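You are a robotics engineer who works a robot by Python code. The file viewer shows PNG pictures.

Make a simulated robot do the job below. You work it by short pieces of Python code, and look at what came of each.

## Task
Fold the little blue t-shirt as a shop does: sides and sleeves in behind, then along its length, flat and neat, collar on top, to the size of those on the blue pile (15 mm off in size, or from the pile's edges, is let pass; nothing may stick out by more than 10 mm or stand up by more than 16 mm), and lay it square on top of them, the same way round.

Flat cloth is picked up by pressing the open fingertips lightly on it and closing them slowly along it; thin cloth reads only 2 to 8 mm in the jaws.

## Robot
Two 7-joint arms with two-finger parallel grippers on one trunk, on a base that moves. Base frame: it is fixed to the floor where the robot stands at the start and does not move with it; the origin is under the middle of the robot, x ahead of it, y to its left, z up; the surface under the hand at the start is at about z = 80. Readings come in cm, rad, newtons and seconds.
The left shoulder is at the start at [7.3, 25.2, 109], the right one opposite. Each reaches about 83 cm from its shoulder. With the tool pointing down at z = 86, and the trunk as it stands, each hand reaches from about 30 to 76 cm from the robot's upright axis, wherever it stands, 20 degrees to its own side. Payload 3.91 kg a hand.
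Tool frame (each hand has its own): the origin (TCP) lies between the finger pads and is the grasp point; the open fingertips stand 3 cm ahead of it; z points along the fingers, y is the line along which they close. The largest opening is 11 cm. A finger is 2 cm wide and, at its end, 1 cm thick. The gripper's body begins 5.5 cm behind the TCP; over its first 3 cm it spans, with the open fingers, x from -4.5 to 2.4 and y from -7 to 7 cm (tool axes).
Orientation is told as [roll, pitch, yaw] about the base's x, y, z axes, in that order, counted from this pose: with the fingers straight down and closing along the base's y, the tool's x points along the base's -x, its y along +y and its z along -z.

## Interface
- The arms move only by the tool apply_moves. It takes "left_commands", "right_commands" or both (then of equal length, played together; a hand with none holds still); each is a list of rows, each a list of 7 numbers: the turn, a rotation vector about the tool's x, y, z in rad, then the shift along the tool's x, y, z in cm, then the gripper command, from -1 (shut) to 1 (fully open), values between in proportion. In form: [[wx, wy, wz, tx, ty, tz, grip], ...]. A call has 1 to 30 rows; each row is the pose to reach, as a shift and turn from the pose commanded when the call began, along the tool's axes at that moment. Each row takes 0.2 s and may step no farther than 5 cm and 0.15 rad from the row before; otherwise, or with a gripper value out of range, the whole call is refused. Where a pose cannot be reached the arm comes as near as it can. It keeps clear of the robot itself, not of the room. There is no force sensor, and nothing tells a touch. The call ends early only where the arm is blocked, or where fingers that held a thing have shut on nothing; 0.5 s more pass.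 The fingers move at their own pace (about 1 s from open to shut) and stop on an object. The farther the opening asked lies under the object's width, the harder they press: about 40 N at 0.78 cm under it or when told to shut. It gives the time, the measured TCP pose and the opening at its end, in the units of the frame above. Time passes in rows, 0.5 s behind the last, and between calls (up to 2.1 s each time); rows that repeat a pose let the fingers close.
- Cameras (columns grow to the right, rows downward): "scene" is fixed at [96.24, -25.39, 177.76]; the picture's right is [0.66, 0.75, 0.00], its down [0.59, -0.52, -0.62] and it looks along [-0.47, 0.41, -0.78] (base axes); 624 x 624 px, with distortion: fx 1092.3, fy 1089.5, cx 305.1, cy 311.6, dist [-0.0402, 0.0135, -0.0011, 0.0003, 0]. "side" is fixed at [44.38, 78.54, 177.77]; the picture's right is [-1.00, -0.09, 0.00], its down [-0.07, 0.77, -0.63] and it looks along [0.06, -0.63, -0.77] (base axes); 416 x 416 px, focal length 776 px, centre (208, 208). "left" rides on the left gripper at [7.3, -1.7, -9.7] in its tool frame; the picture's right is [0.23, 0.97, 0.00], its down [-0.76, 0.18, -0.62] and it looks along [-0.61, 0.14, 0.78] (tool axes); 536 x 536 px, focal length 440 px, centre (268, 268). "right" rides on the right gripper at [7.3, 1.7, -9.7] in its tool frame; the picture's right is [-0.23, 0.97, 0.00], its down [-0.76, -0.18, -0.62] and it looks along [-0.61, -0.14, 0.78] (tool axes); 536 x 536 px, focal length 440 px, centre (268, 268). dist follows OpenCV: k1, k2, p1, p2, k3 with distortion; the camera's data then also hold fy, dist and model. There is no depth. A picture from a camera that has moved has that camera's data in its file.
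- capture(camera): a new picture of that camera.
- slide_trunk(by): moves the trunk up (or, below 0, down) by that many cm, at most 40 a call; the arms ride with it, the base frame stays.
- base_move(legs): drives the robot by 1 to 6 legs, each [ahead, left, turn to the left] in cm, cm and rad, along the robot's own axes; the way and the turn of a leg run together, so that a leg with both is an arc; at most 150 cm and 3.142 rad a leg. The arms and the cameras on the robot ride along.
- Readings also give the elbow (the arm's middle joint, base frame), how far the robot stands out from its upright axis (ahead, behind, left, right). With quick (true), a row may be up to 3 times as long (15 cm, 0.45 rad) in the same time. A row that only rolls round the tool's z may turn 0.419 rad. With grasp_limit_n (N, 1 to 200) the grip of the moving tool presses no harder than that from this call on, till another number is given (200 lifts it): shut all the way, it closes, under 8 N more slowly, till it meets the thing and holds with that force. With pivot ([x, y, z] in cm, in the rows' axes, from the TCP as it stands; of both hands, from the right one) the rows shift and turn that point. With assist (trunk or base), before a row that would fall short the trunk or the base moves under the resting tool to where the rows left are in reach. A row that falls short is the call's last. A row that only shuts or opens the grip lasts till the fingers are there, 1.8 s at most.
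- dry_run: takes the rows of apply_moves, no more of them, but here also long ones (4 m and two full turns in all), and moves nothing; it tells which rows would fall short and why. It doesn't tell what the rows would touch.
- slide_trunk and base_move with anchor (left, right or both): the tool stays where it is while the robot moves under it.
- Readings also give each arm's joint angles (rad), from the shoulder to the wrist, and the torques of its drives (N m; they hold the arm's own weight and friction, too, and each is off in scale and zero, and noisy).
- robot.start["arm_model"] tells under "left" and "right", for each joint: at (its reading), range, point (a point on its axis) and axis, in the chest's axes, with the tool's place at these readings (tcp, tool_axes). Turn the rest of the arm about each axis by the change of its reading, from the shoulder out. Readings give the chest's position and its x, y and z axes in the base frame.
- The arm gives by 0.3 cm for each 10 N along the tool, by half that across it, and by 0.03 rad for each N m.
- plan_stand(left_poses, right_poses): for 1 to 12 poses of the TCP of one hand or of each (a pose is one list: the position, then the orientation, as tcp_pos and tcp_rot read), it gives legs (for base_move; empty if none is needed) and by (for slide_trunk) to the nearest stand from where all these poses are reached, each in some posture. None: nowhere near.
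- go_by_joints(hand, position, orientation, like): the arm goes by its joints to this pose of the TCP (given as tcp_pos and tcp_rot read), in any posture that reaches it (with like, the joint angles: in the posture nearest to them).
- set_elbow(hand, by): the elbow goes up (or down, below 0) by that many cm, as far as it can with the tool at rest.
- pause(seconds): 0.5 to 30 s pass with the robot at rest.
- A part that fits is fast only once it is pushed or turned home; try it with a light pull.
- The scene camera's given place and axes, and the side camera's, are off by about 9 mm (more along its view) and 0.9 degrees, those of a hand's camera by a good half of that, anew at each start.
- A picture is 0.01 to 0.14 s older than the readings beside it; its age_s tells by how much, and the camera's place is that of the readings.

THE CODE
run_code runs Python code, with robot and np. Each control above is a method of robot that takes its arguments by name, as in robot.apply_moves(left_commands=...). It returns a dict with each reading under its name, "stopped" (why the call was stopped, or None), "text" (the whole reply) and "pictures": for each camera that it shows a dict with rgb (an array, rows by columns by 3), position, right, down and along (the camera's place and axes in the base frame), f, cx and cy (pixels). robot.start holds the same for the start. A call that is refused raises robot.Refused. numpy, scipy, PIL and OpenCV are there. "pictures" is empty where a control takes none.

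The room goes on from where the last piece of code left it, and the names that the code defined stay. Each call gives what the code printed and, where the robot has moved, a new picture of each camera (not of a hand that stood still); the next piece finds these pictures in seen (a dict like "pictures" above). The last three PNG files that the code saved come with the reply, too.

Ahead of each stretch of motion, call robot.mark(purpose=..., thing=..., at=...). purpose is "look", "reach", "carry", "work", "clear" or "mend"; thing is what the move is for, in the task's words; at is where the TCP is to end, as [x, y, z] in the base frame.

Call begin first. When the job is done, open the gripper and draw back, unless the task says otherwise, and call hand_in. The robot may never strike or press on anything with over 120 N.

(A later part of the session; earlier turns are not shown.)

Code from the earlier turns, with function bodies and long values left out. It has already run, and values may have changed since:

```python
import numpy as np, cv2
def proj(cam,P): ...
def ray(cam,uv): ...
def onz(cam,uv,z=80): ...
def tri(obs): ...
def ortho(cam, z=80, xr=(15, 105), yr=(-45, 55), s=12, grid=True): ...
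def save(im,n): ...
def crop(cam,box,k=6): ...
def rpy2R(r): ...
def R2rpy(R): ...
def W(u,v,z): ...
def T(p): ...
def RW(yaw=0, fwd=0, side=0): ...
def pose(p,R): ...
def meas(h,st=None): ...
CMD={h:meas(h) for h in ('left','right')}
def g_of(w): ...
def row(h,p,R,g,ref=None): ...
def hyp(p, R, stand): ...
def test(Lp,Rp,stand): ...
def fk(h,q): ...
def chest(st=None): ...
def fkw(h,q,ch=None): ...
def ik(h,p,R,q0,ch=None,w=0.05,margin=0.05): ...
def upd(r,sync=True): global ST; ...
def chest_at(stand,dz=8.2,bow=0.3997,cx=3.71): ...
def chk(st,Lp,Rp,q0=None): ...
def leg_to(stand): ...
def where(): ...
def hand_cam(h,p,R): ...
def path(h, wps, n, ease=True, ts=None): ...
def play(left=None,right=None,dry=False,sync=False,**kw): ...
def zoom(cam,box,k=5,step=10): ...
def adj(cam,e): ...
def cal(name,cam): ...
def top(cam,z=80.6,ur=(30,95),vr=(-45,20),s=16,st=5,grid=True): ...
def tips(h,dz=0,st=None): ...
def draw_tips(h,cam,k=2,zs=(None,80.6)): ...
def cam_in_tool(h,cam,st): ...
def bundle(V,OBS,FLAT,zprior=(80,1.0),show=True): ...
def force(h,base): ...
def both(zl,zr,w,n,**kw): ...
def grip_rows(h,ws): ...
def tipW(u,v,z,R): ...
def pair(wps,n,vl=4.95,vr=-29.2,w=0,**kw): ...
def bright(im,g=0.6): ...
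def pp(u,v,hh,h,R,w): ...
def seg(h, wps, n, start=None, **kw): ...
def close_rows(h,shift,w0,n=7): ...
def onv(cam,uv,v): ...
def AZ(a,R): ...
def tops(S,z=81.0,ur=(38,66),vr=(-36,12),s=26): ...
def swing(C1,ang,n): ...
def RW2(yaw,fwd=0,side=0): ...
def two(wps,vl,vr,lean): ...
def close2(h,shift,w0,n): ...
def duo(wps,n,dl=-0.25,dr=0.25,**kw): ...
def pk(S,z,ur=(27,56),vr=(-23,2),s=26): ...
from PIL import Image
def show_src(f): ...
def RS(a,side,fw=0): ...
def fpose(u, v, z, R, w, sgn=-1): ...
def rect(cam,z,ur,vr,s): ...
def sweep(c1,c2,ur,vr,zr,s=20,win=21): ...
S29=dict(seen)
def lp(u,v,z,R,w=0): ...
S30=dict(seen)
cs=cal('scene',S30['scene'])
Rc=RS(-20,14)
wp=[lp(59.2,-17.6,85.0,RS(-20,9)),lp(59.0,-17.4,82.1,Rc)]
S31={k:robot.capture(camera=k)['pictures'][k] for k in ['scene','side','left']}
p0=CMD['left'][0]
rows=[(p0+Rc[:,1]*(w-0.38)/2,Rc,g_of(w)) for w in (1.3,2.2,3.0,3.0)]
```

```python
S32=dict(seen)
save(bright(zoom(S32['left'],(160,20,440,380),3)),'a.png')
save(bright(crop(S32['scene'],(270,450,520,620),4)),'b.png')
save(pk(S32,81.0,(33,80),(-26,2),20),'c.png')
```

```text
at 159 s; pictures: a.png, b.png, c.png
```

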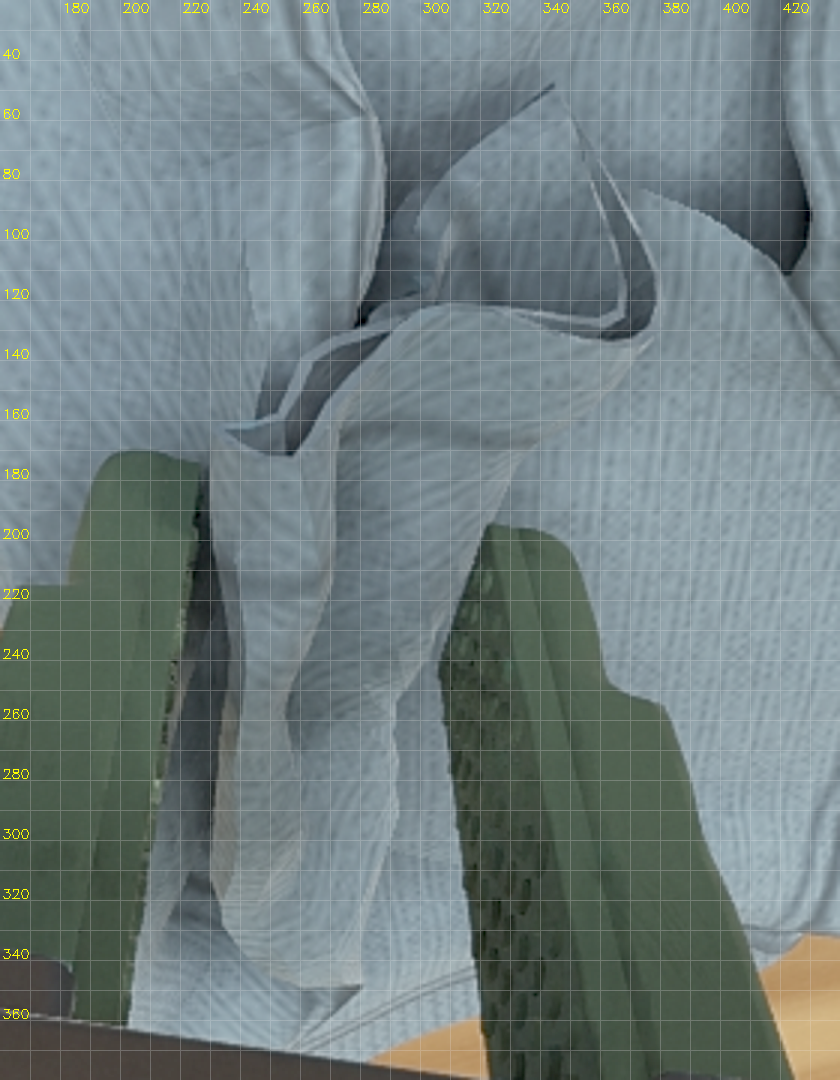

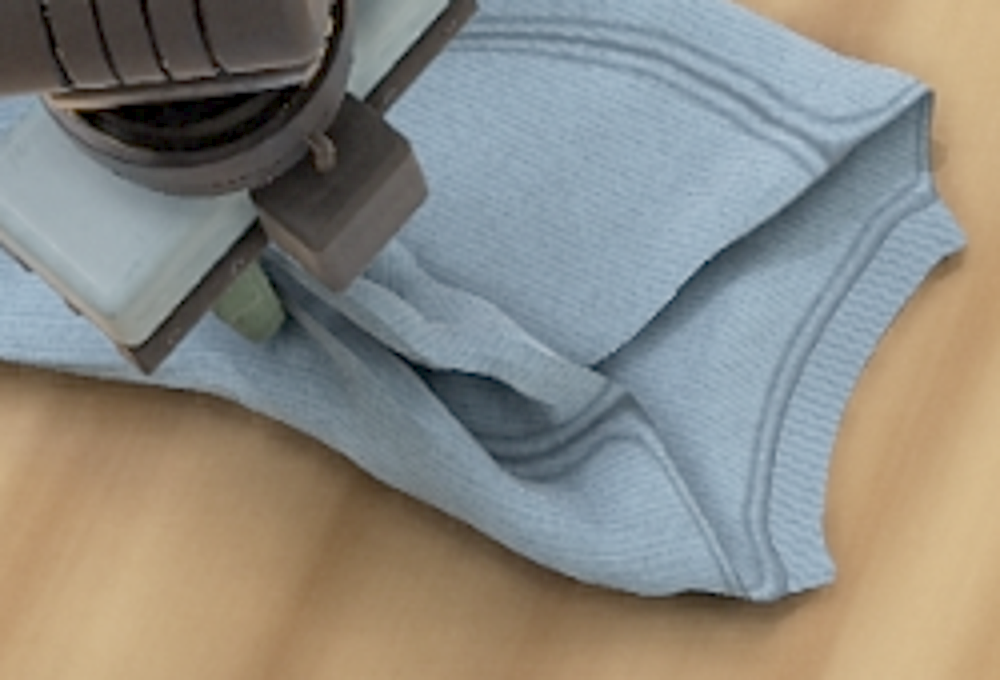

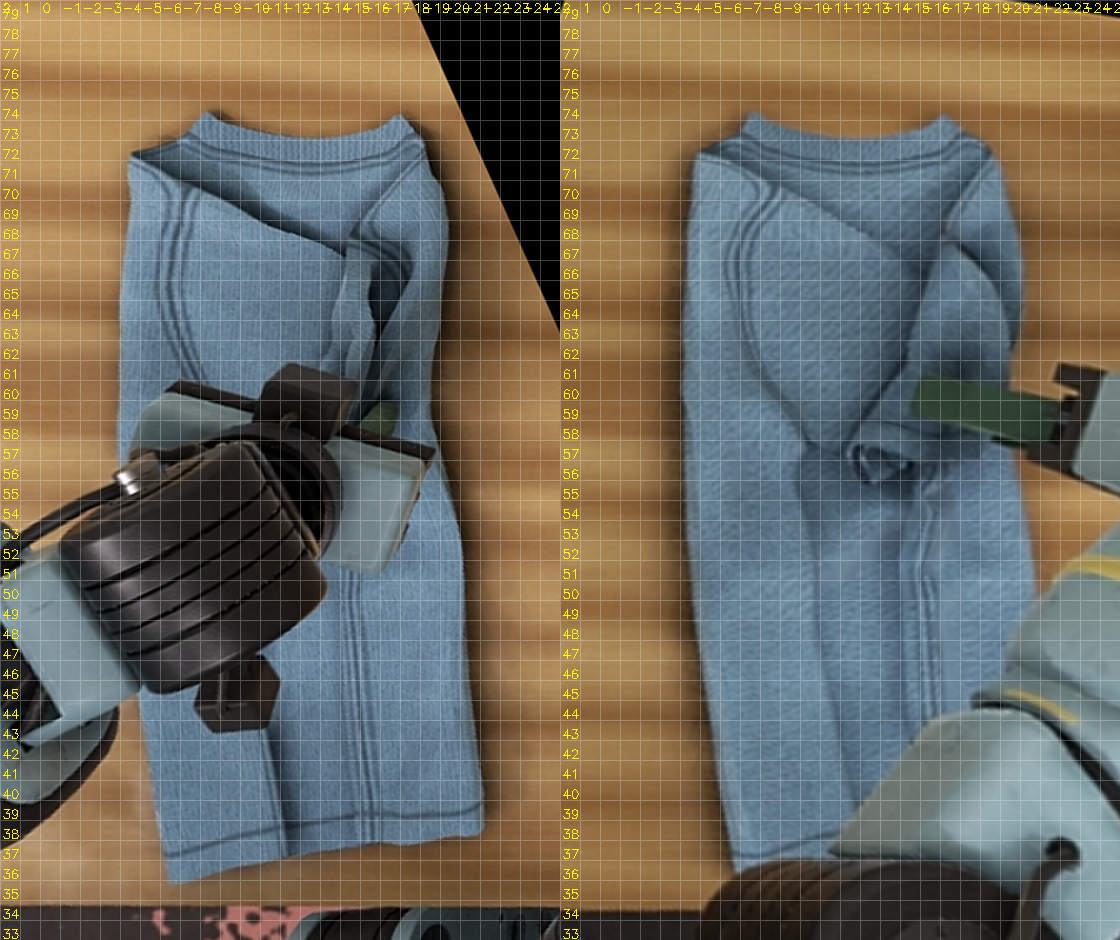

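```python
S32['right']=robot.capture(camera='right')['pictures']['right']
save(bright(zoom(S32['right'],(150,290,400,420),5)),'a.png')
save(bright(zoom(S32['side'],(70,220,200,320),8)),'b.png')
save(bright(zoom(S32['scene'],(310,490,440,590),8)),'c.png')
```

```text
at 159 s; pictures: a.png, b.png, c.png
```

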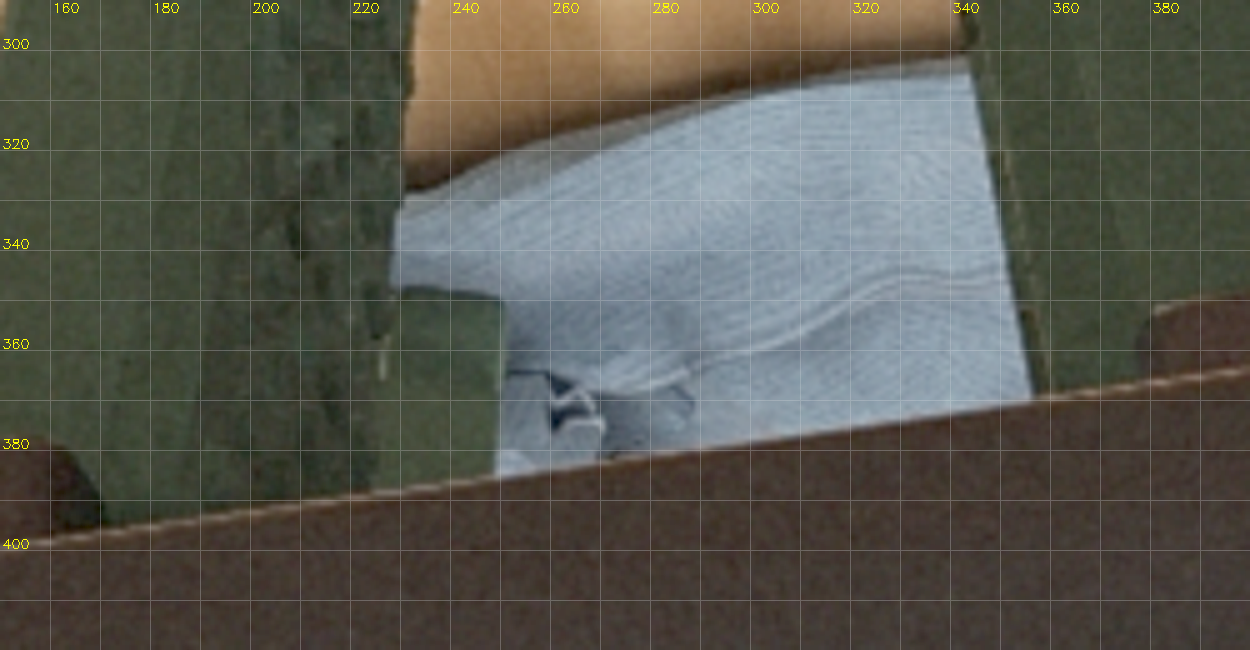

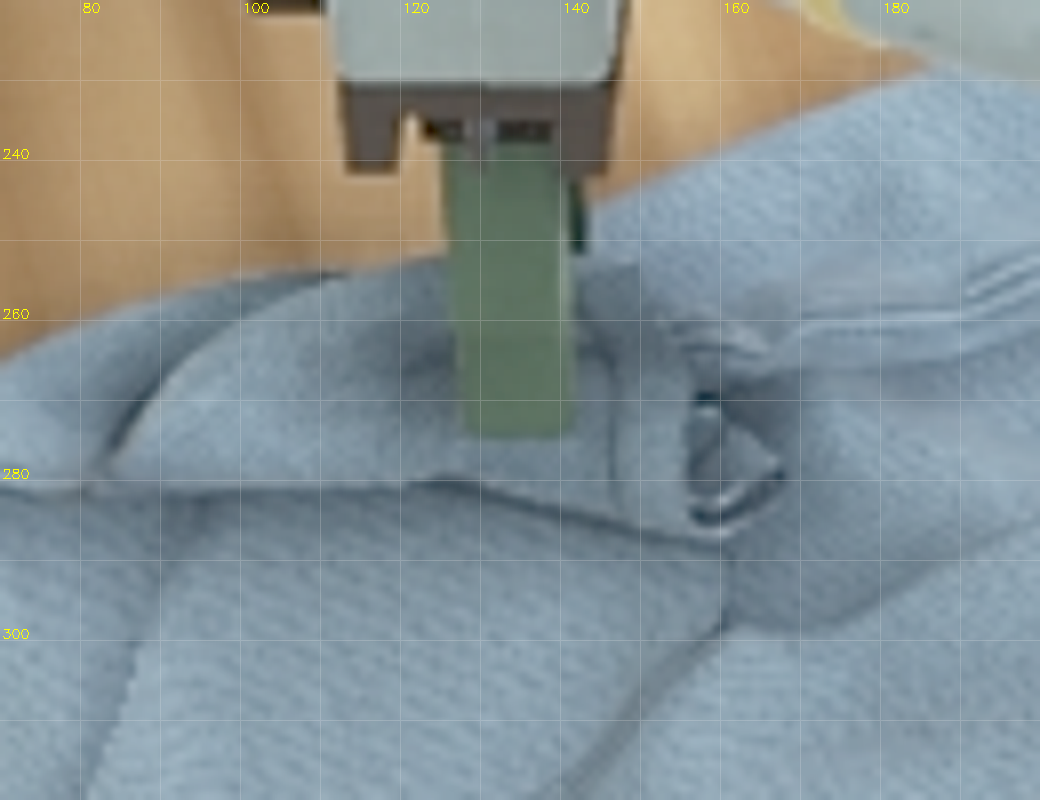

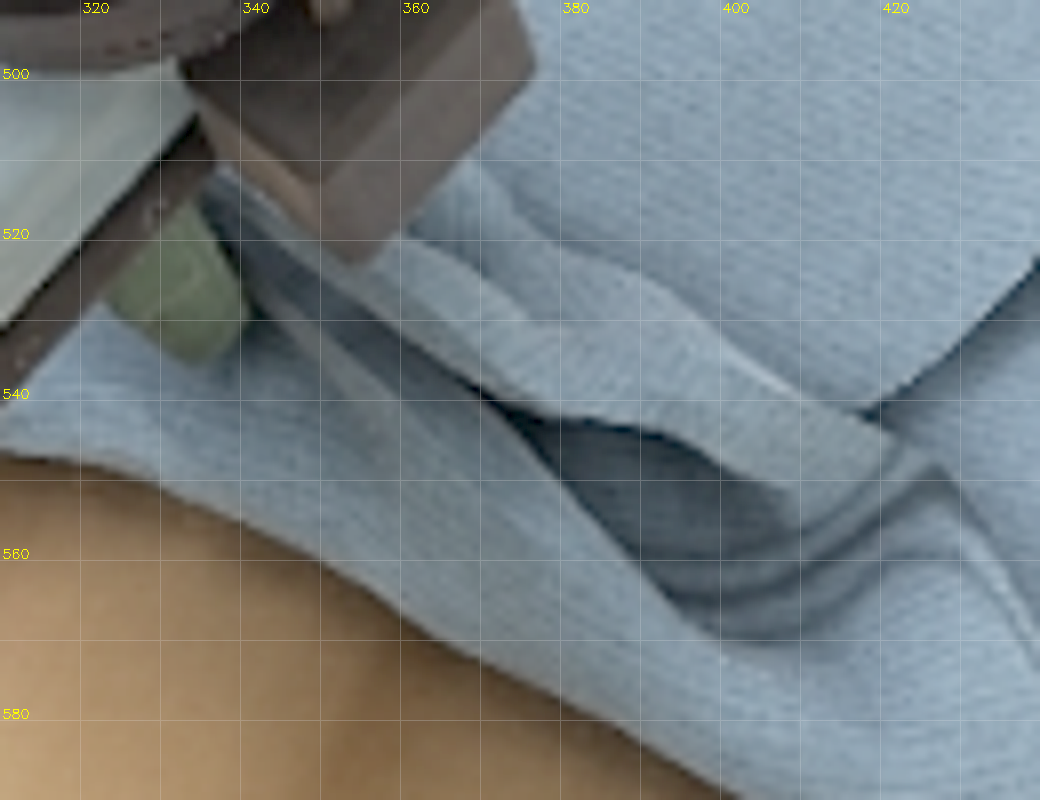

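```python
print([T(q.mean(0)).round(2) for q in tips('left')])
wp=[fpose(59.6,-17.7,82.9,RS(-15,12),3.0),fpose(60.1,-15.6,82.9,RS(-15,8),2.6)]
robot.mark(purpose='mend',thing='sleeve of the blue t-shirt',at=[float(x) for x in wp[-1][0]])
r=play(path('left',wp,6,ts=[0.4,1])); where()
```

```text
[array([ 60.21, -14.41,  82.93]), array([ 58.89, -18.03,  81.97])]
stand [  6.1 -10.1] 0.4
left [ 60.42 -14.71  85.99] cmd [ 60.33 -14.76  86.05] z-axis [ 0.03  0.14 -0.99] w 2.66 q [1.658, -0.117, -1.466, 0.962, 1.141, -1.609, 0.812] tq [25.83, -2.26, 4.44, 3.31, 0.01, -0.15, -0.09]
right [ 50.08 -40.94  96.96] cmd [ 50. -41.  97.] z-axis [ 0.09  0.09 -0.99] w 2.97 q [1.759, 1.169, -1.375, 2.079, 1.485, -1.489, -0.668] tq [12.36, 1.9, 5.49, 2.12, 0.11, -0.4, -0.13]
at 161 s; pictures: scene, left, side
```

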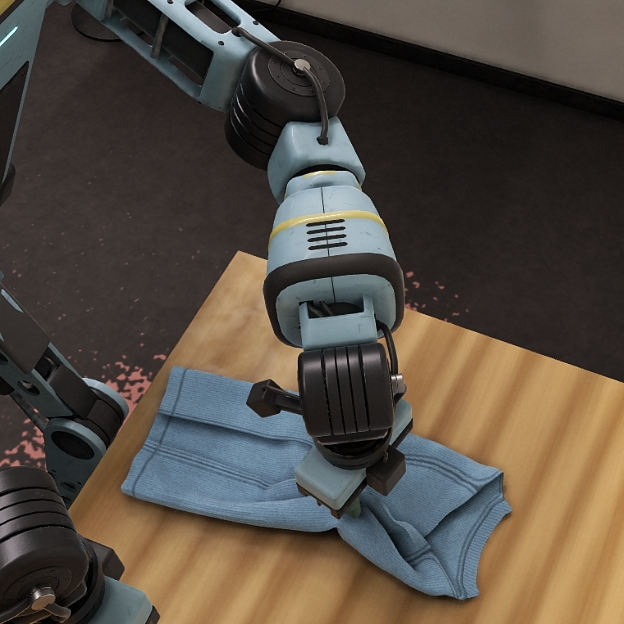

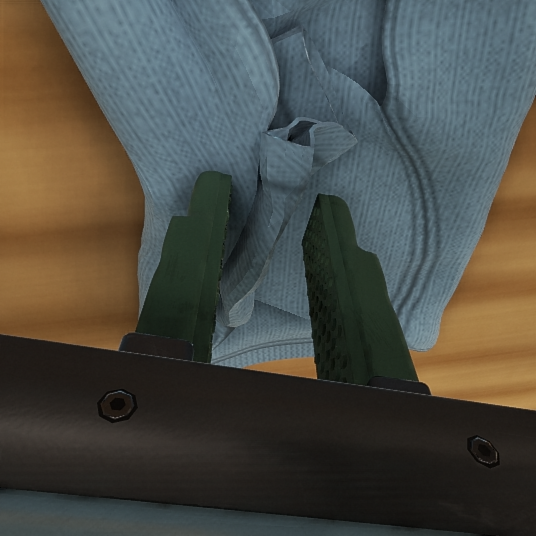

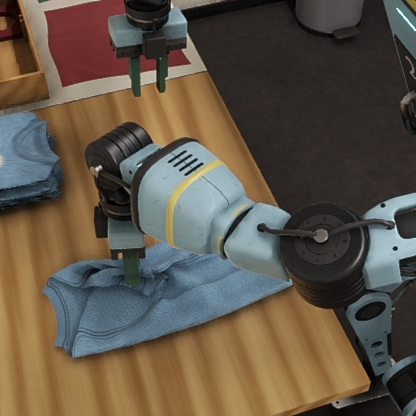

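```python
S33=dict(seen); S33['right']=robot.capture(camera='right')['pictures']['right']
save(np.hstack([bright(crop(S33['left'],(130,10,400,370),3)),np.array(Image.fromarray(bright(crop(S33['right'],(200,280,380,400),4))).crop((0,0,720,1080)))]),'a.png')
save(bright(crop(S33['scene'],(240,450,490,620),4)),'b.png')
save(bright(crop(S33['side'],(40,210,240,370),5)),'c.png')
```

```text
at 161 s; pictures: a.png, b.png, c.png
```

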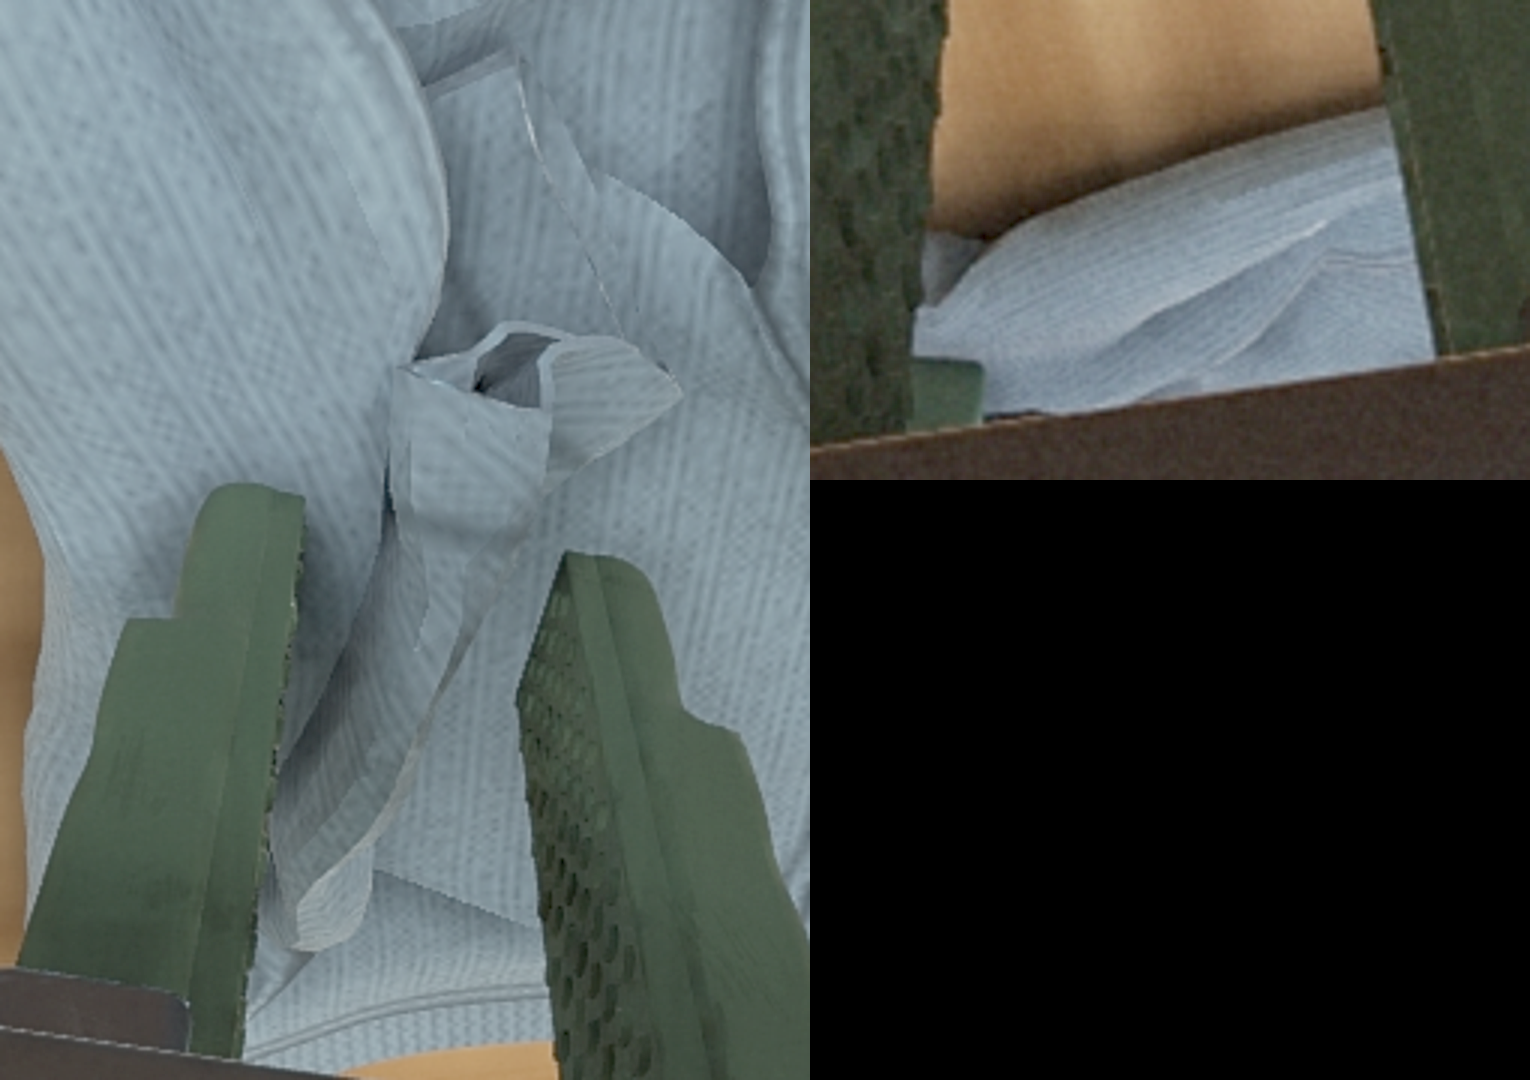

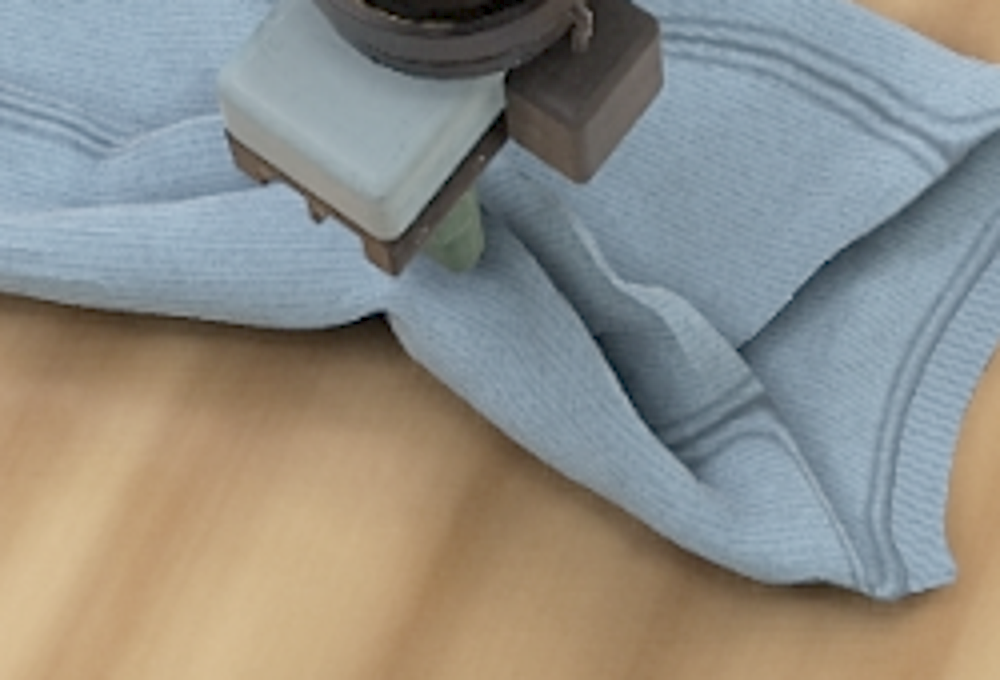

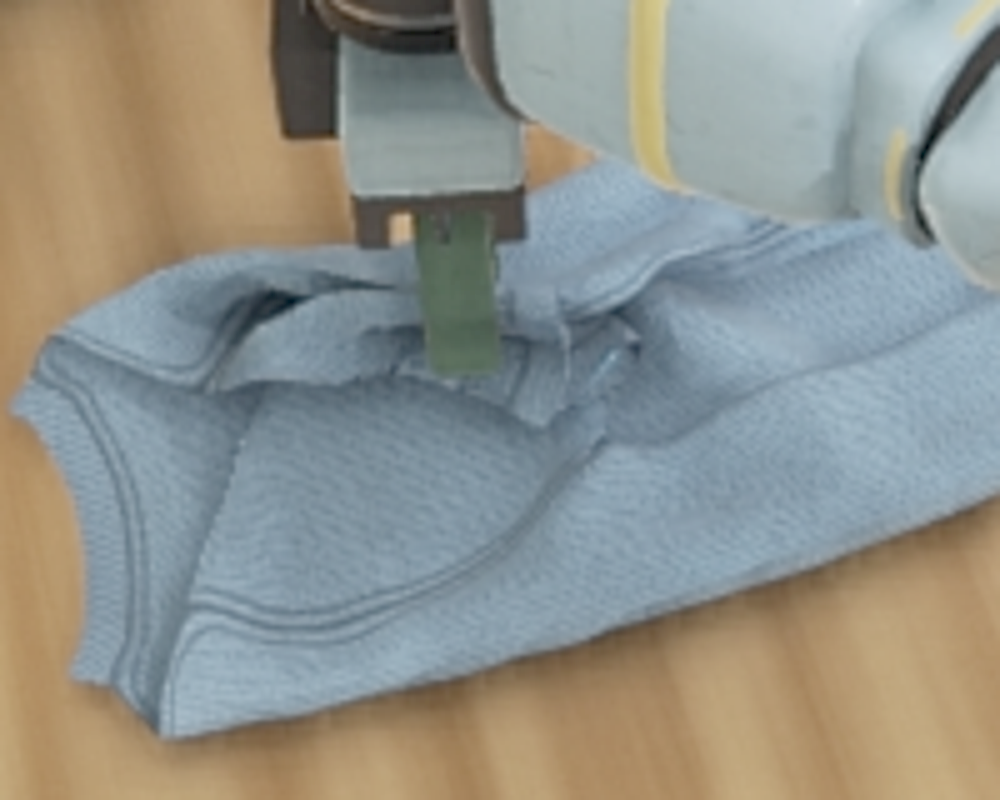

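```python
wp=[fpose(59.6,-17.6,82.3,RS(-15,11),4.6),fpose(59.2,-19.2,81.4,RS(-15,15),6.3)]
robot.mark(purpose='mend',thing='right flap of the blue t-shirt',at=[float(x) for x in wp[-1][0]])
r=play(path('left',wp,7)); where(); print([T(q.mean(0)).round(2) for q in tips('left')])
```

```text
stand [  6.1 -10.1] 0.4
left [ 59.9  -16.98  85.04] cmd [ 59.79 -17.01  85.11] z-axis [ 0.06  0.25 -0.97] w 6.26 q [1.66, -0.271, -1.527, 0.775, 1.089, -1.635, 0.799] tq [25.04, -2.47, 4.07, 3.79, -0.06, -0.39, 0.06]
right [ 50.08 -40.97  96.96] cmd [ 50. -41.  97.] z-axis [ 0.09  0.09 -0.99] w 2.97 q [1.759, 1.169, -1.375, 2.079, 1.485, -1.489, -0.668] tq [12.14, 2.23, 5.44, 2.92, 0.13, -0.39, -0.18]
[array([ 61.  , -12.84,  83.08]), array([ 59.19, -19.61,  81.2 ])]
at 163 s; pictures: scene, left, side
```

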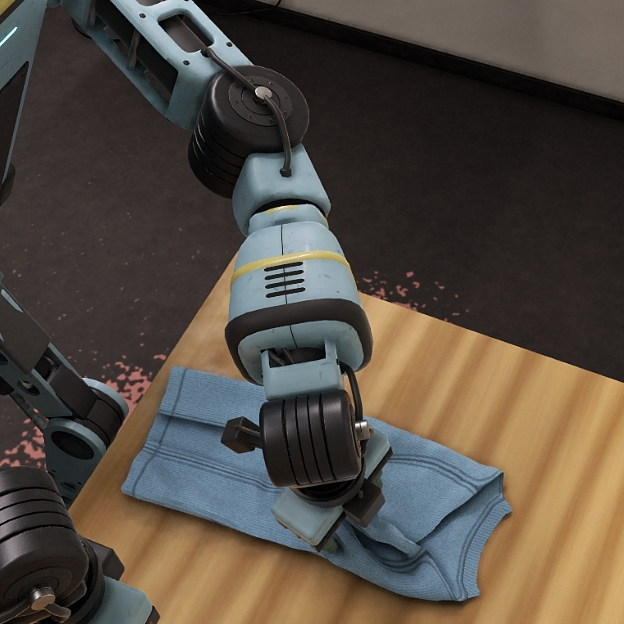

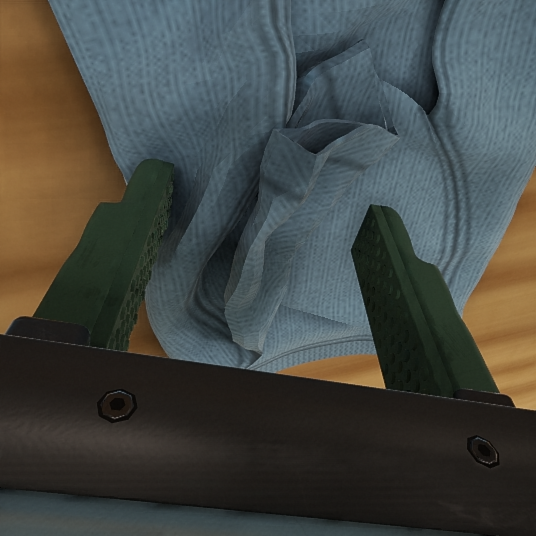

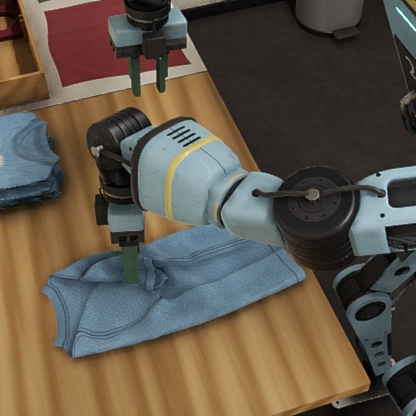

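```python
S34=dict(seen)
wp=[fpose(59.2,-19.2,83.0,RS(-15,11),6.0),fpose(59.3,-17.9,84.6,RS(-15,0),4.6)]
robot.mark(purpose='mend',thing='sleeve of the blue t-shirt',at=[float(x) for x in wp[-1][0]])
r=play(path('left',wp,6)); where(); print([T(q.mean(0)).round(2) for q in tips('left')])
S35={k:robot.capture(camera=k)['pictures'][k] for k in ['scene','side','left','right']}
def hmap(c1,c2,ur,vr,zr,thr=0.55,du=15,dv=10,win=17):
    Z,C,us,vs=sweep(c1,c2,ur,vr,zr,win=win)
    print('      '+' '.join('%5.1f'%v for v in vs[10::dv]))
    for i in range(10,len(us),du): print('%5.1f '%us[i]+' '.join(('%5.1f'%Z[i,j] if C[i,j]>thr else '    .') for j in range(10,len(vs),dv)))
    return Z,C,us,vs
_=hmap(cal('left',S34['left']),cal('left',S35['left']),(54,68),(-21,-10),np.arange(79.4,85,0.04))
```

```text
stand [  6.1 -10.1] 0.4
left [ 59.96 -15.73  87.58] cmd [ 59.9  -15.68  87.6 ] z-axis [-0.  0. -1.] w 4.58 q [1.639, -0.07, -1.375, 1.037, 1.176, -1.587, 0.808] tq [26.6, -1.75, 4.25, 3.86, 0.15, -0.14, -0.05]
right [ 50.08 -40.98  96.96] cmd [ 50. -41.  97.] z-axis [ 0.09  0.09 -0.99] w 2.97 q [1.759, 1.169, -1.375, 2.079, 1.485, -1.489, -0.668] tq [12.49, 1.16, 5.42, 2.53, 0.18, -0.43, -0.1]
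[array([ 60.67, -13.03,  84.59]), array([ 59.23, -18.42,  84.57])]
      -10.5 -11.0 -11.5 -12.0 -12.5 -13.0 -13.5 -14.0 -14.5 -15.0 -15.5 -16.0 -16.5 -17.0 -17.5 -18.0 -18.5 -19.0 -19.5 -20.0 -20.5
 67.5     .     .     .     .     .     .  80.5     .     .  80.2     .     .  81.8  81.9  81.8  81.6     .     .     .     .     .
 66.8     .     .     .     .     .     .  80.4  80.4  80.4     .     .     .  82.1  82.2  82.1  82.1     .  81.1  80.4     .     .
 66.0     .     .     .     .     .  84.5  80.4  80.4  80.4     .     .     .     .     .  82.6  82.6  82.7     .  80.8     .     .
 65.3     .     .     .     .     .     .  84.9  80.4  80.4     .     .     .  82.2     .  83.0  82.9  82.9  81.4  81.0     .     .
 64.5     .     .     .     .     .     .  84.8  80.4  80.4     .  81.9     .  82.2     .  83.0  83.0  83.0  82.6  81.1     .     .
 63.8     .     .     .     .     .     .  84.4  80.4  80.4     .     .     .  82.2  84.9  82.8  83.0  83.1  81.1     .     .     .
 63.0     .     .     .     .     .     .  80.4  84.1     .     .     .  82.0     .     .     .  83.0  80.9  81.4     .     .     .
 62.3  84.7     .     .     .     .  80.4  82.4  83.7     .     .     .  81.8  82.6     .     .  83.4     .     .     .     .     .
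 61.5  80.4  80.3  83.8  80.4  80.4  82.1  82.4     .     .     .  81.9  82.0  82.3     .  83.8     .  81.6     .     .     .     .
 60.8  80.4  80.4  80.4  80.4     .  82.4  82.5     .     .  82.0     .     .     .     .  83.8     .  80.7     .     .     .     .
 60.0  80.4  80.4  81.1  84.1  79.4  79.9     .     .  82.0     .     .     .     .  82.9  82.9  82.0     .     .     .     .     .
 59.3  80.6     .     .  82.8  84.8  80.8  81.8  81.9     .     .     .  82.2  83.0  83.0  83.0  81.8  81.8     .  85.0     .     .
 58.5  80.8     .  81.3  81.4  81.7  81.9  82.0  82.2     .     .  83.6  83.6  82.8  82.8     .  81.9     .     .     .     .  81.4
 57.8  80.7  80.6  80.6     .  81.0  82.8  82.8  82.6     .  83.2  83.4     .  82.4  82.0  81.9     .     .     .     .     .  81.2
 57.0  80.7  80.7  80.6  80.8     .  81.2  81.2  81.2  82.0  81.7     .     .  82.3  82.1  81.3  81.2  81.2  81.2  81.2  81.1  81.0
 56.3  80.0  80.0  80.1  80.8     .  81.4  81.4  81.4  81.0  81.8  81.8  82.0  82.0  81.5  81.4  81.4  81.3  81.2  81.2  81.0  80.9
 55.5  80.2  80.1  80.1  80.2  81.5  81.6  81.0  81.0  81.0  81.6  81.7  81.8  81.7  81.5  81.4  81.3  81.2     .  80.8  80.7  80.7
 54.8  83.0  80.8  80.8  80.7  80.2  80.1  79.6  79.5  79.4  79.4  79.4  79.9  79.8  79.6  79.5  79.7  79.6  79.4  79.4     .     .
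at 164 s; pictures: scene, left, side
```

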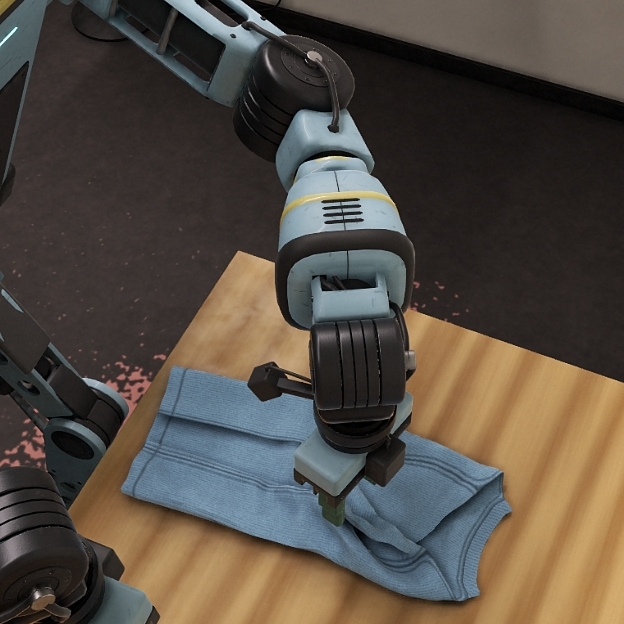

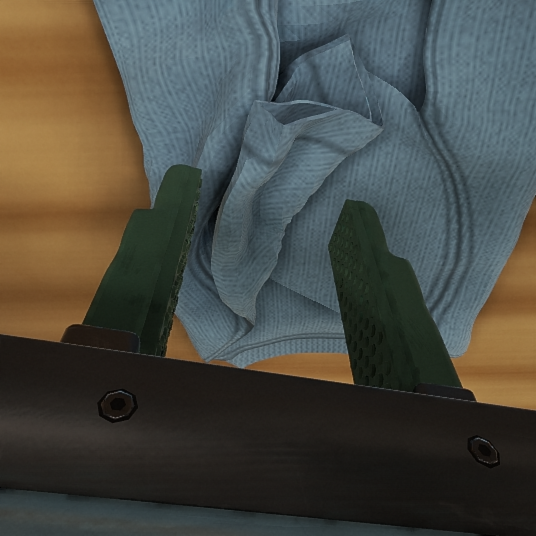

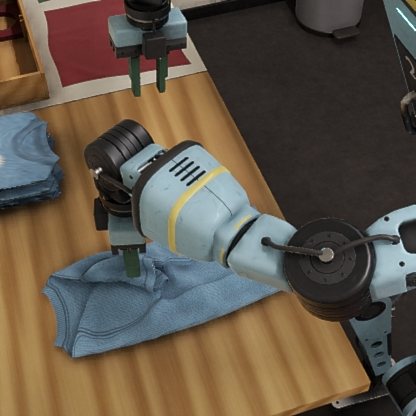

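```python
save(np.hstack([bright(zoom(S34['left'],(160,20,420,380),3)),bright(zoom(S35['left'],(160,20,420,380),3))]),'a.png')
save(bright(zoom(S35['scene'],(280,460,450,600),6)),'b.png')
save(bright(zoom(S35['right'],(220,290,370,400),6)),'c.png')
```

```text
at 164 s; pictures: a.png, b.png, c.png
```

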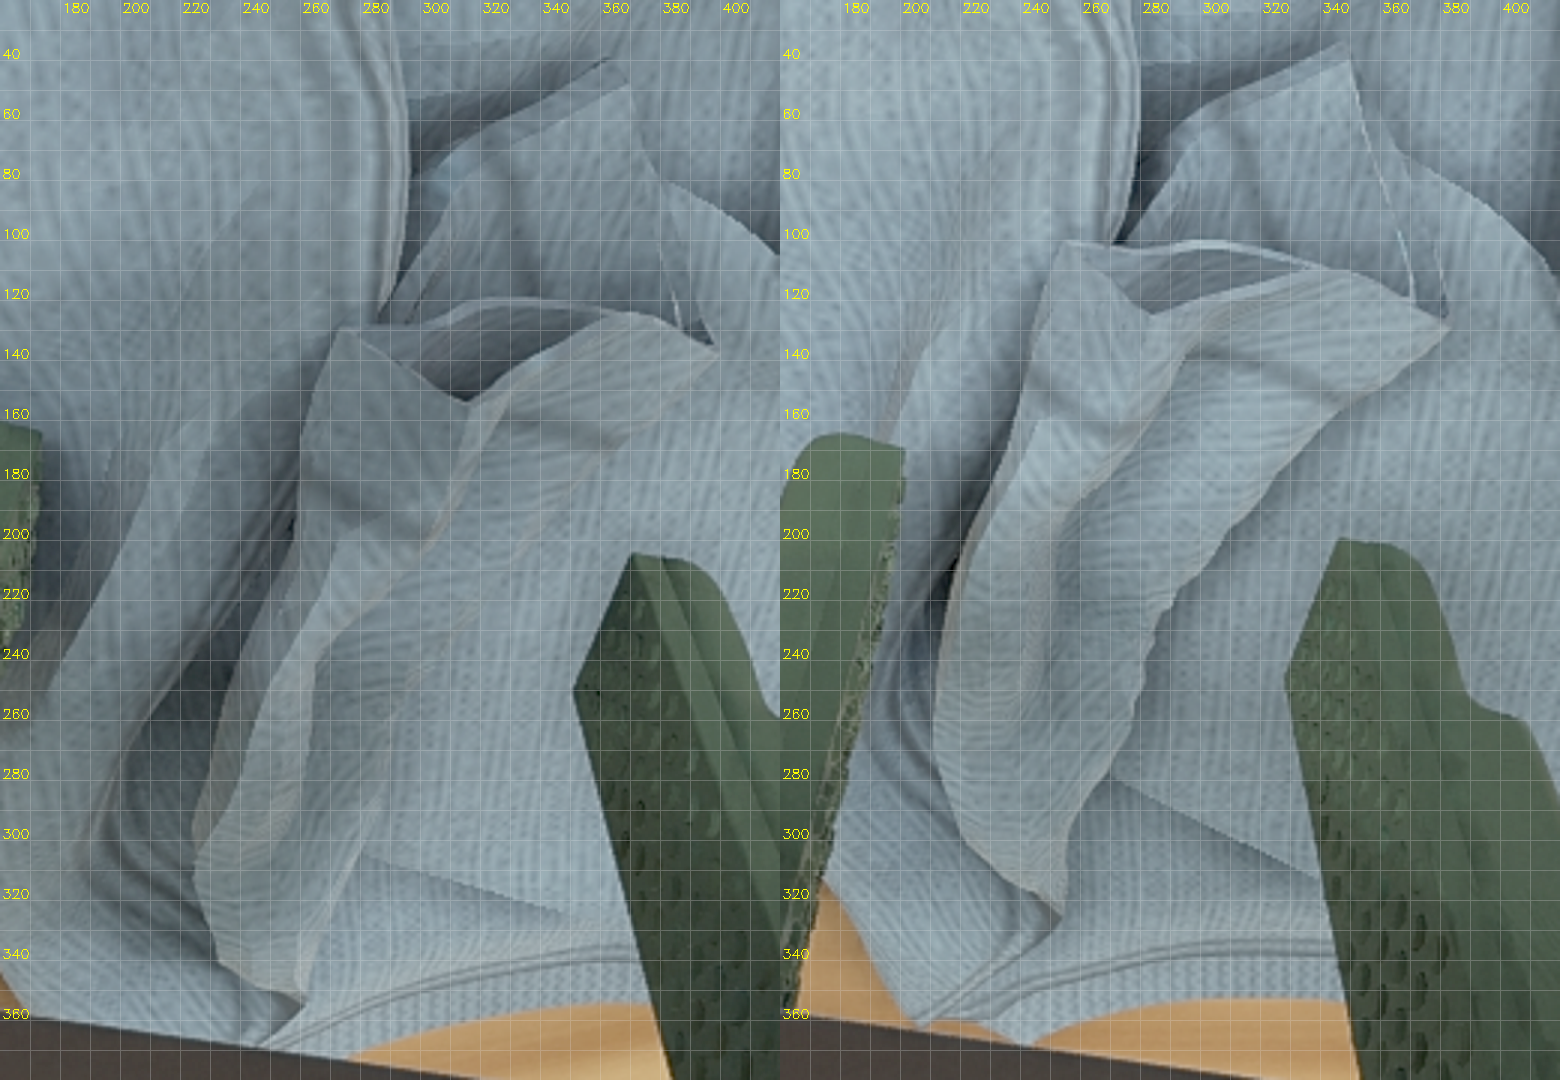

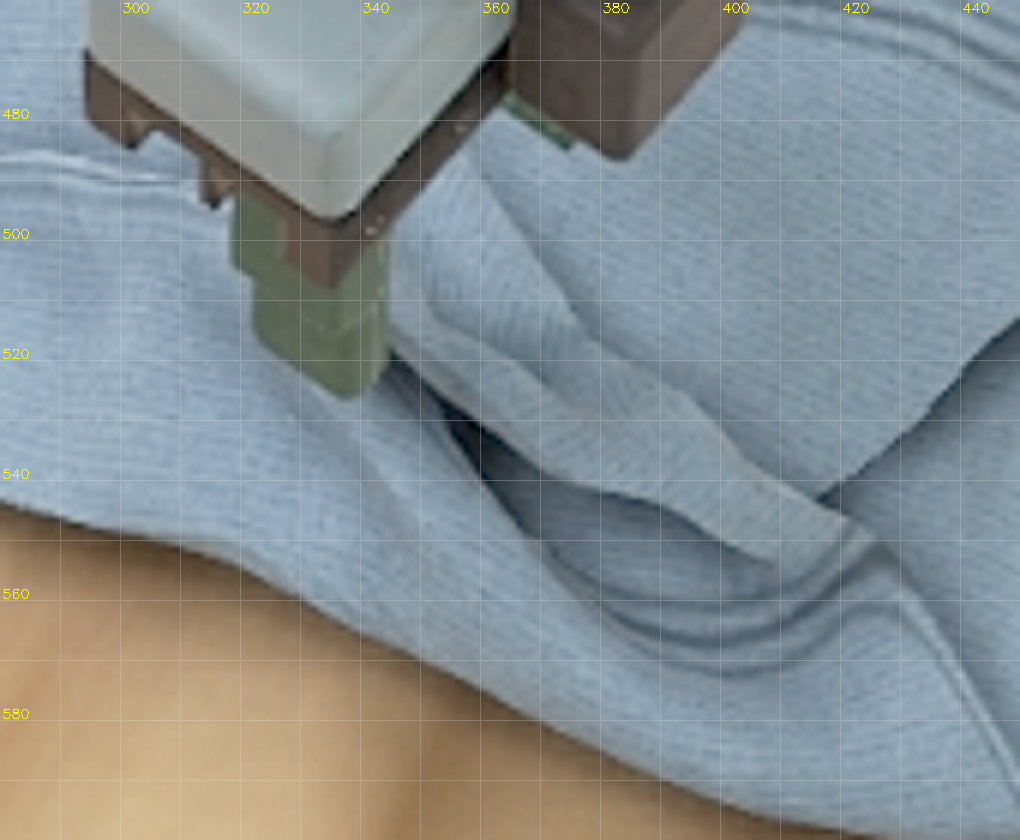

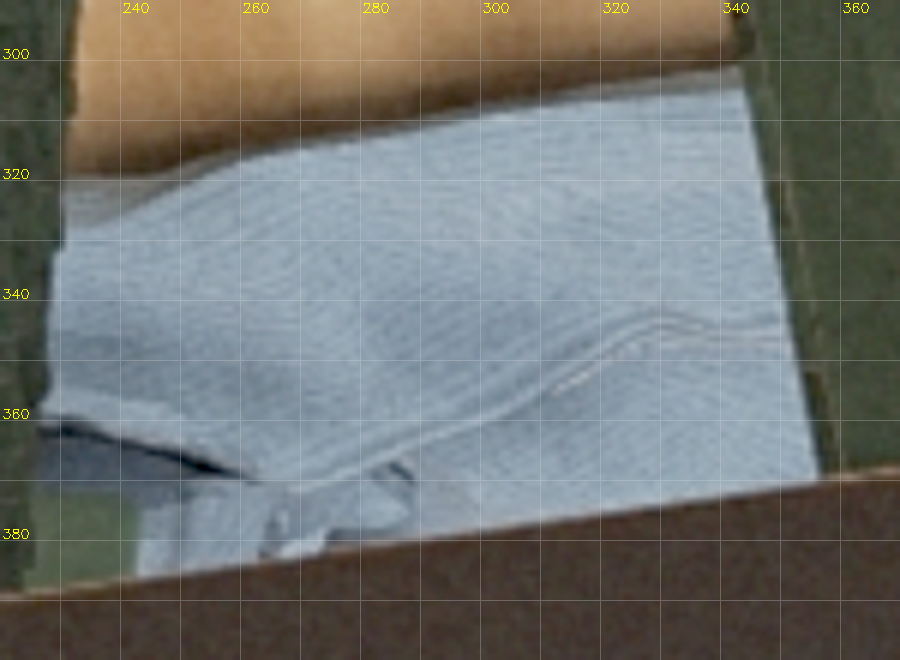

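```python
cL=cal('left',S35['left']); cR=cal('right',S35['right']); cS=cal('scene',S35['scene'])
q=tips('left')[1]; print(proj(cR,q).round(1), proj(cS,q).round(1))
def curve_cross(c1,uvs,c2,poly,off=(0,0)):
    poly=np.array(poly,float)-off
    out=[]
    for uv in uvs:
        zs=np.arange(80,86,0.02); P=np.array([onz(c1,uv,z) for z in zs]); p=proj(c2,P)
        d=np.full(len(zs),1e9)
        for a,b in zip(poly[:-1],poly[1:]):
            t=np.clip(((p-a)@(b-a))/((b-a)@(b-a)),0,1); d=np.minimum(d,np.linalg.norm(p-a-t[:,None]*(b-a),axis=1))
        i=d.argmin(); print(uv,T(P[i]).round(2),round(d[i],1))
```

```text
[[229.  368. ]
 [252.  369.9]
 [252.  363.3]
 [228.5 361.4]] [[341.1 523.9]
 [324.4 511.8]
 [317.8 519.2]
 [334.5 531.4]]
at 164 s; pictures: none, as the robot has not moved
```

```python
print('flap ridge (right cam)'); curve_cross(cL,[(250,115),(235,140),(222,165),(208,190)],cR,[(226,360),(240,362),(252,366),(262,370),(268,371)],(-10,7))
print('flap ridge (scene)'); curve_cross(cL,[(235,140),(222,165),(208,190),(200,215)],cS,[(344,520),(354,532),(365,547),(378,561)],(4,-5))
print('sleeve edge (scene)'); curve_cross(cL,[(240,150),(232,178),(218,205),(212,240),(212,270)],cS,[(340,514),(345,518),(355,527),(373,540),(390,543),(408,553)],(4,-5))
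print('sleeve corner (right)'); curve_cross(cL,[(255,101),(283,125)],cR,[(262,370),(266,378),(268,385)],(-10,7))
print('hinge'); curve_cross(cL,[(340,165),(315,190),(290,220),(282,250)],cS,[(356,482),(366,500),(377,516),(393,526),(405,540)],(4,-5))
```

```text
flap ridge (right cam)
(250, 115) [ 57.31 -16.35  82.96] 0.0
(235, 140) [ 58.18 -16.91  82.84] 0.0
(222, 165) [ 59.1  -17.44  82.78] 0.0
(208, 190) [ 59.98 -18.03  82.94] 0.3
flap ridge (scene)
(235, 140) [ 59.09 -17.09  80.66] 7.9
(222, 165) [ 59.49 -17.54  81.98] 5.5
(208, 190) [ 59.83 -17.98  83.22] 3.6
(200, 215) [ 60.21 -18.2   84.26] 0.2
sleeve edge (scene)
(240, 150) [ 59.   -16.84  81.82] 3.1
(232, 178) [ 59.62 -17.13  82.78] 0.0
(218, 205) [ 60.33 -17.66  83.44] 0.0
(212, 240) [ 62.08 -18.11  83.1 ] 0.0
(212, 270) [ 63.68 -18.3   82.98] 0.0
sleeve corner (right)
(255, 101) [ 56.59 -16.14  83.82] 0.9
(283, 125) [ 57.84 -15.27  82.54] 5.7
hinge
(340, 165) [ 59.69 -13.14  81.9 ] 0.0
(315, 190) [ 60.75 -14.03  81.84] 0.0
(290, 220) [ 62.03 -15.01  81.94] 0.0
(282, 250) [ 64.11 -15.34  81.18] 0.0
at 164 s; pictures: none, as the robot has not moved
```

```python
Rd=RS(-15,0)
t3=fpose(61.1,-19.0,82.8,Rd,4.8)
robot.mark(purpose='mend',thing='sleeve of the blue t-shirt',at=[float(x) for x in t3[0]])
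rows=path('left',[fpose(60.7,-19.0,84.2,Rd,4.8),t3],5)
n_=Rd[:,1]; N=7
for i in range(1,N+1):
    s=min(1,(i+0.5)/N)
    rows.append((t3[0]+0.7*s*n_+np.array([0,0,-0.5*np.clip((s-0.25)/0.5,0,1)]),Rd,g_of(4.8*(1-i/N))))
rows.append(rows[-1])
r=play(rows); where()
```

```text
stand [  6.1 -10.1] 0.4
left [ 61.97 -16.08  85.27] cmd [ 61.9  -16.01  85.3 ] z-axis [-0. -0. -1.] w 0.24 q [1.625, -0.141, -1.374, 0.843, 1.159, -1.518, 0.7] tq [26.83, -2.5, 3.89, 4.25, 0.08, -0.09, 0.02]
right [ 50.08 -40.97  96.96] cmd [ 50. -41.  97.] z-axis [ 0.09  0.09 -0.99] w 2.97 q [1.759, 1.169, -1.375, 2.079, 1.485, -1.489, -0.668] tq [12.19, 1.71, 5.82, 2.02, 0.13, -0.34, -0.09]
at 167 s; pictures: scene, left, side
```

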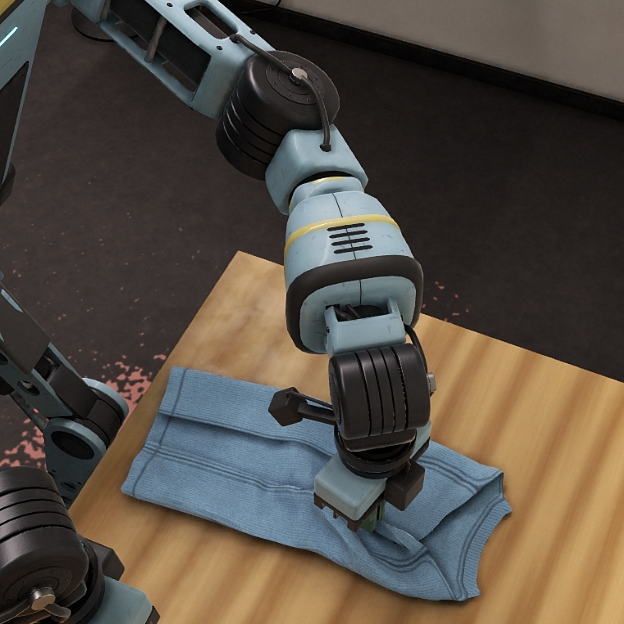

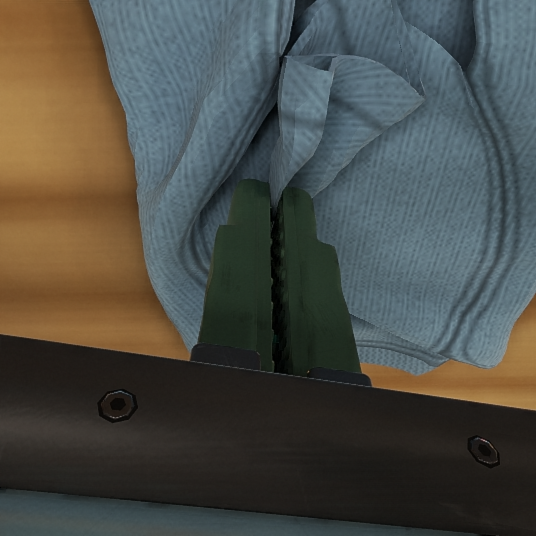

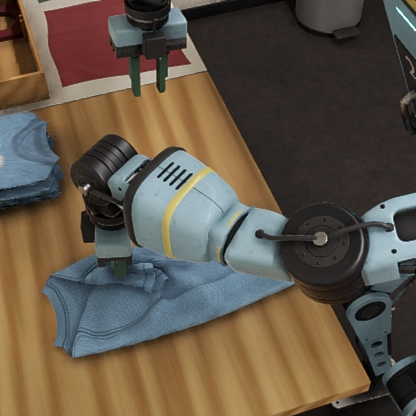

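```python
wp=[lp(62.3,-15.2,84.3,RS(-20,0)),lp(63.6,-15.0,86.6,RS(-30,0))]
robot.mark(purpose='mend',thing='sleeve of the blue t-shirt',at=[float(x) for x in wp[-1][0]])
r=play(path('left',wp,6)); where()
```

```text
stand [  6.1 -10.1] 0.4
left [ 63.71 -14.97  89.59] cmd [ 63.6 -15.   89.6] z-axis [-0. -0. -1.] w 0.24 q [1.716, -0.126, -1.379, 0.829, 1.239, -1.562, 0.405] tq [27.64, -1.89, 4.06, 4.07, 0.03, 0.02, -0.05]
right [ 50.08 -40.98  96.96] cmd [ 50. -41.  97.] z-axis [ 0.09  0.09 -0.99] w 2.97 q [1.758, 1.169, -1.375, 2.079, 1.485, -1.489, -0.668] tq [12.63, 1.55, 5.61, 2.52, 0.1, -0.41, -0.12]
at 169 s; pictures: scene, left, side
```

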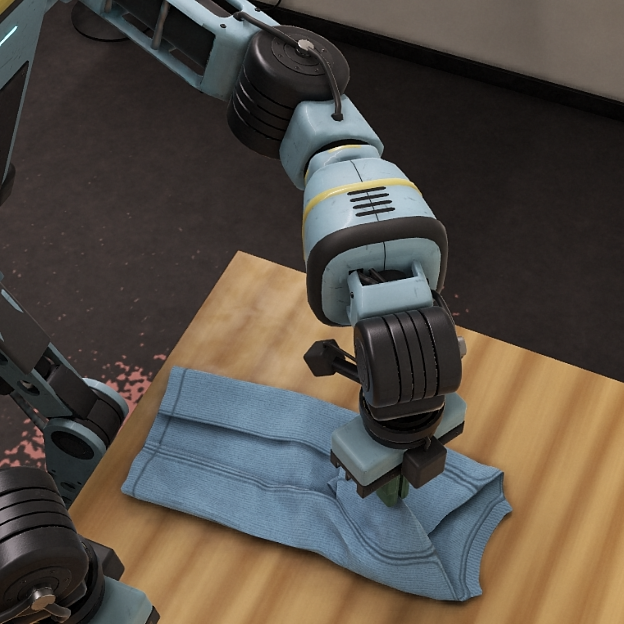

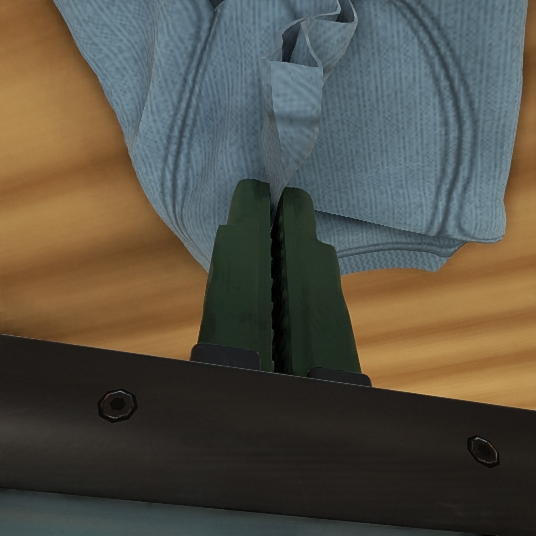

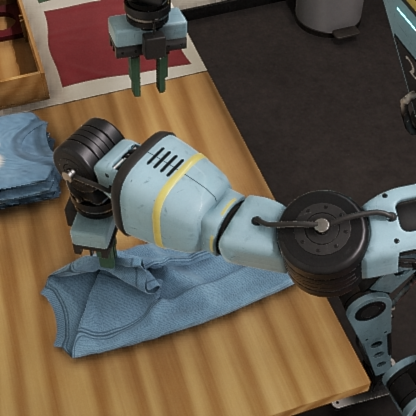

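```python
S36=dict(seen)
save(bright(crop(S36['scene'],(270,440,530,620),4)),'a.png')
save(bright(crop(S36['side'],(30,210,230,370),5)),'b.png')
cs=cal('scene',S36['scene']); cd=cal('side',S36['side'])
save(pk(S36,81.0,(50,80),(-26,0),24),'c.png')
```

```text
at 169 s; pictures: a.png, b.png, c.png
```

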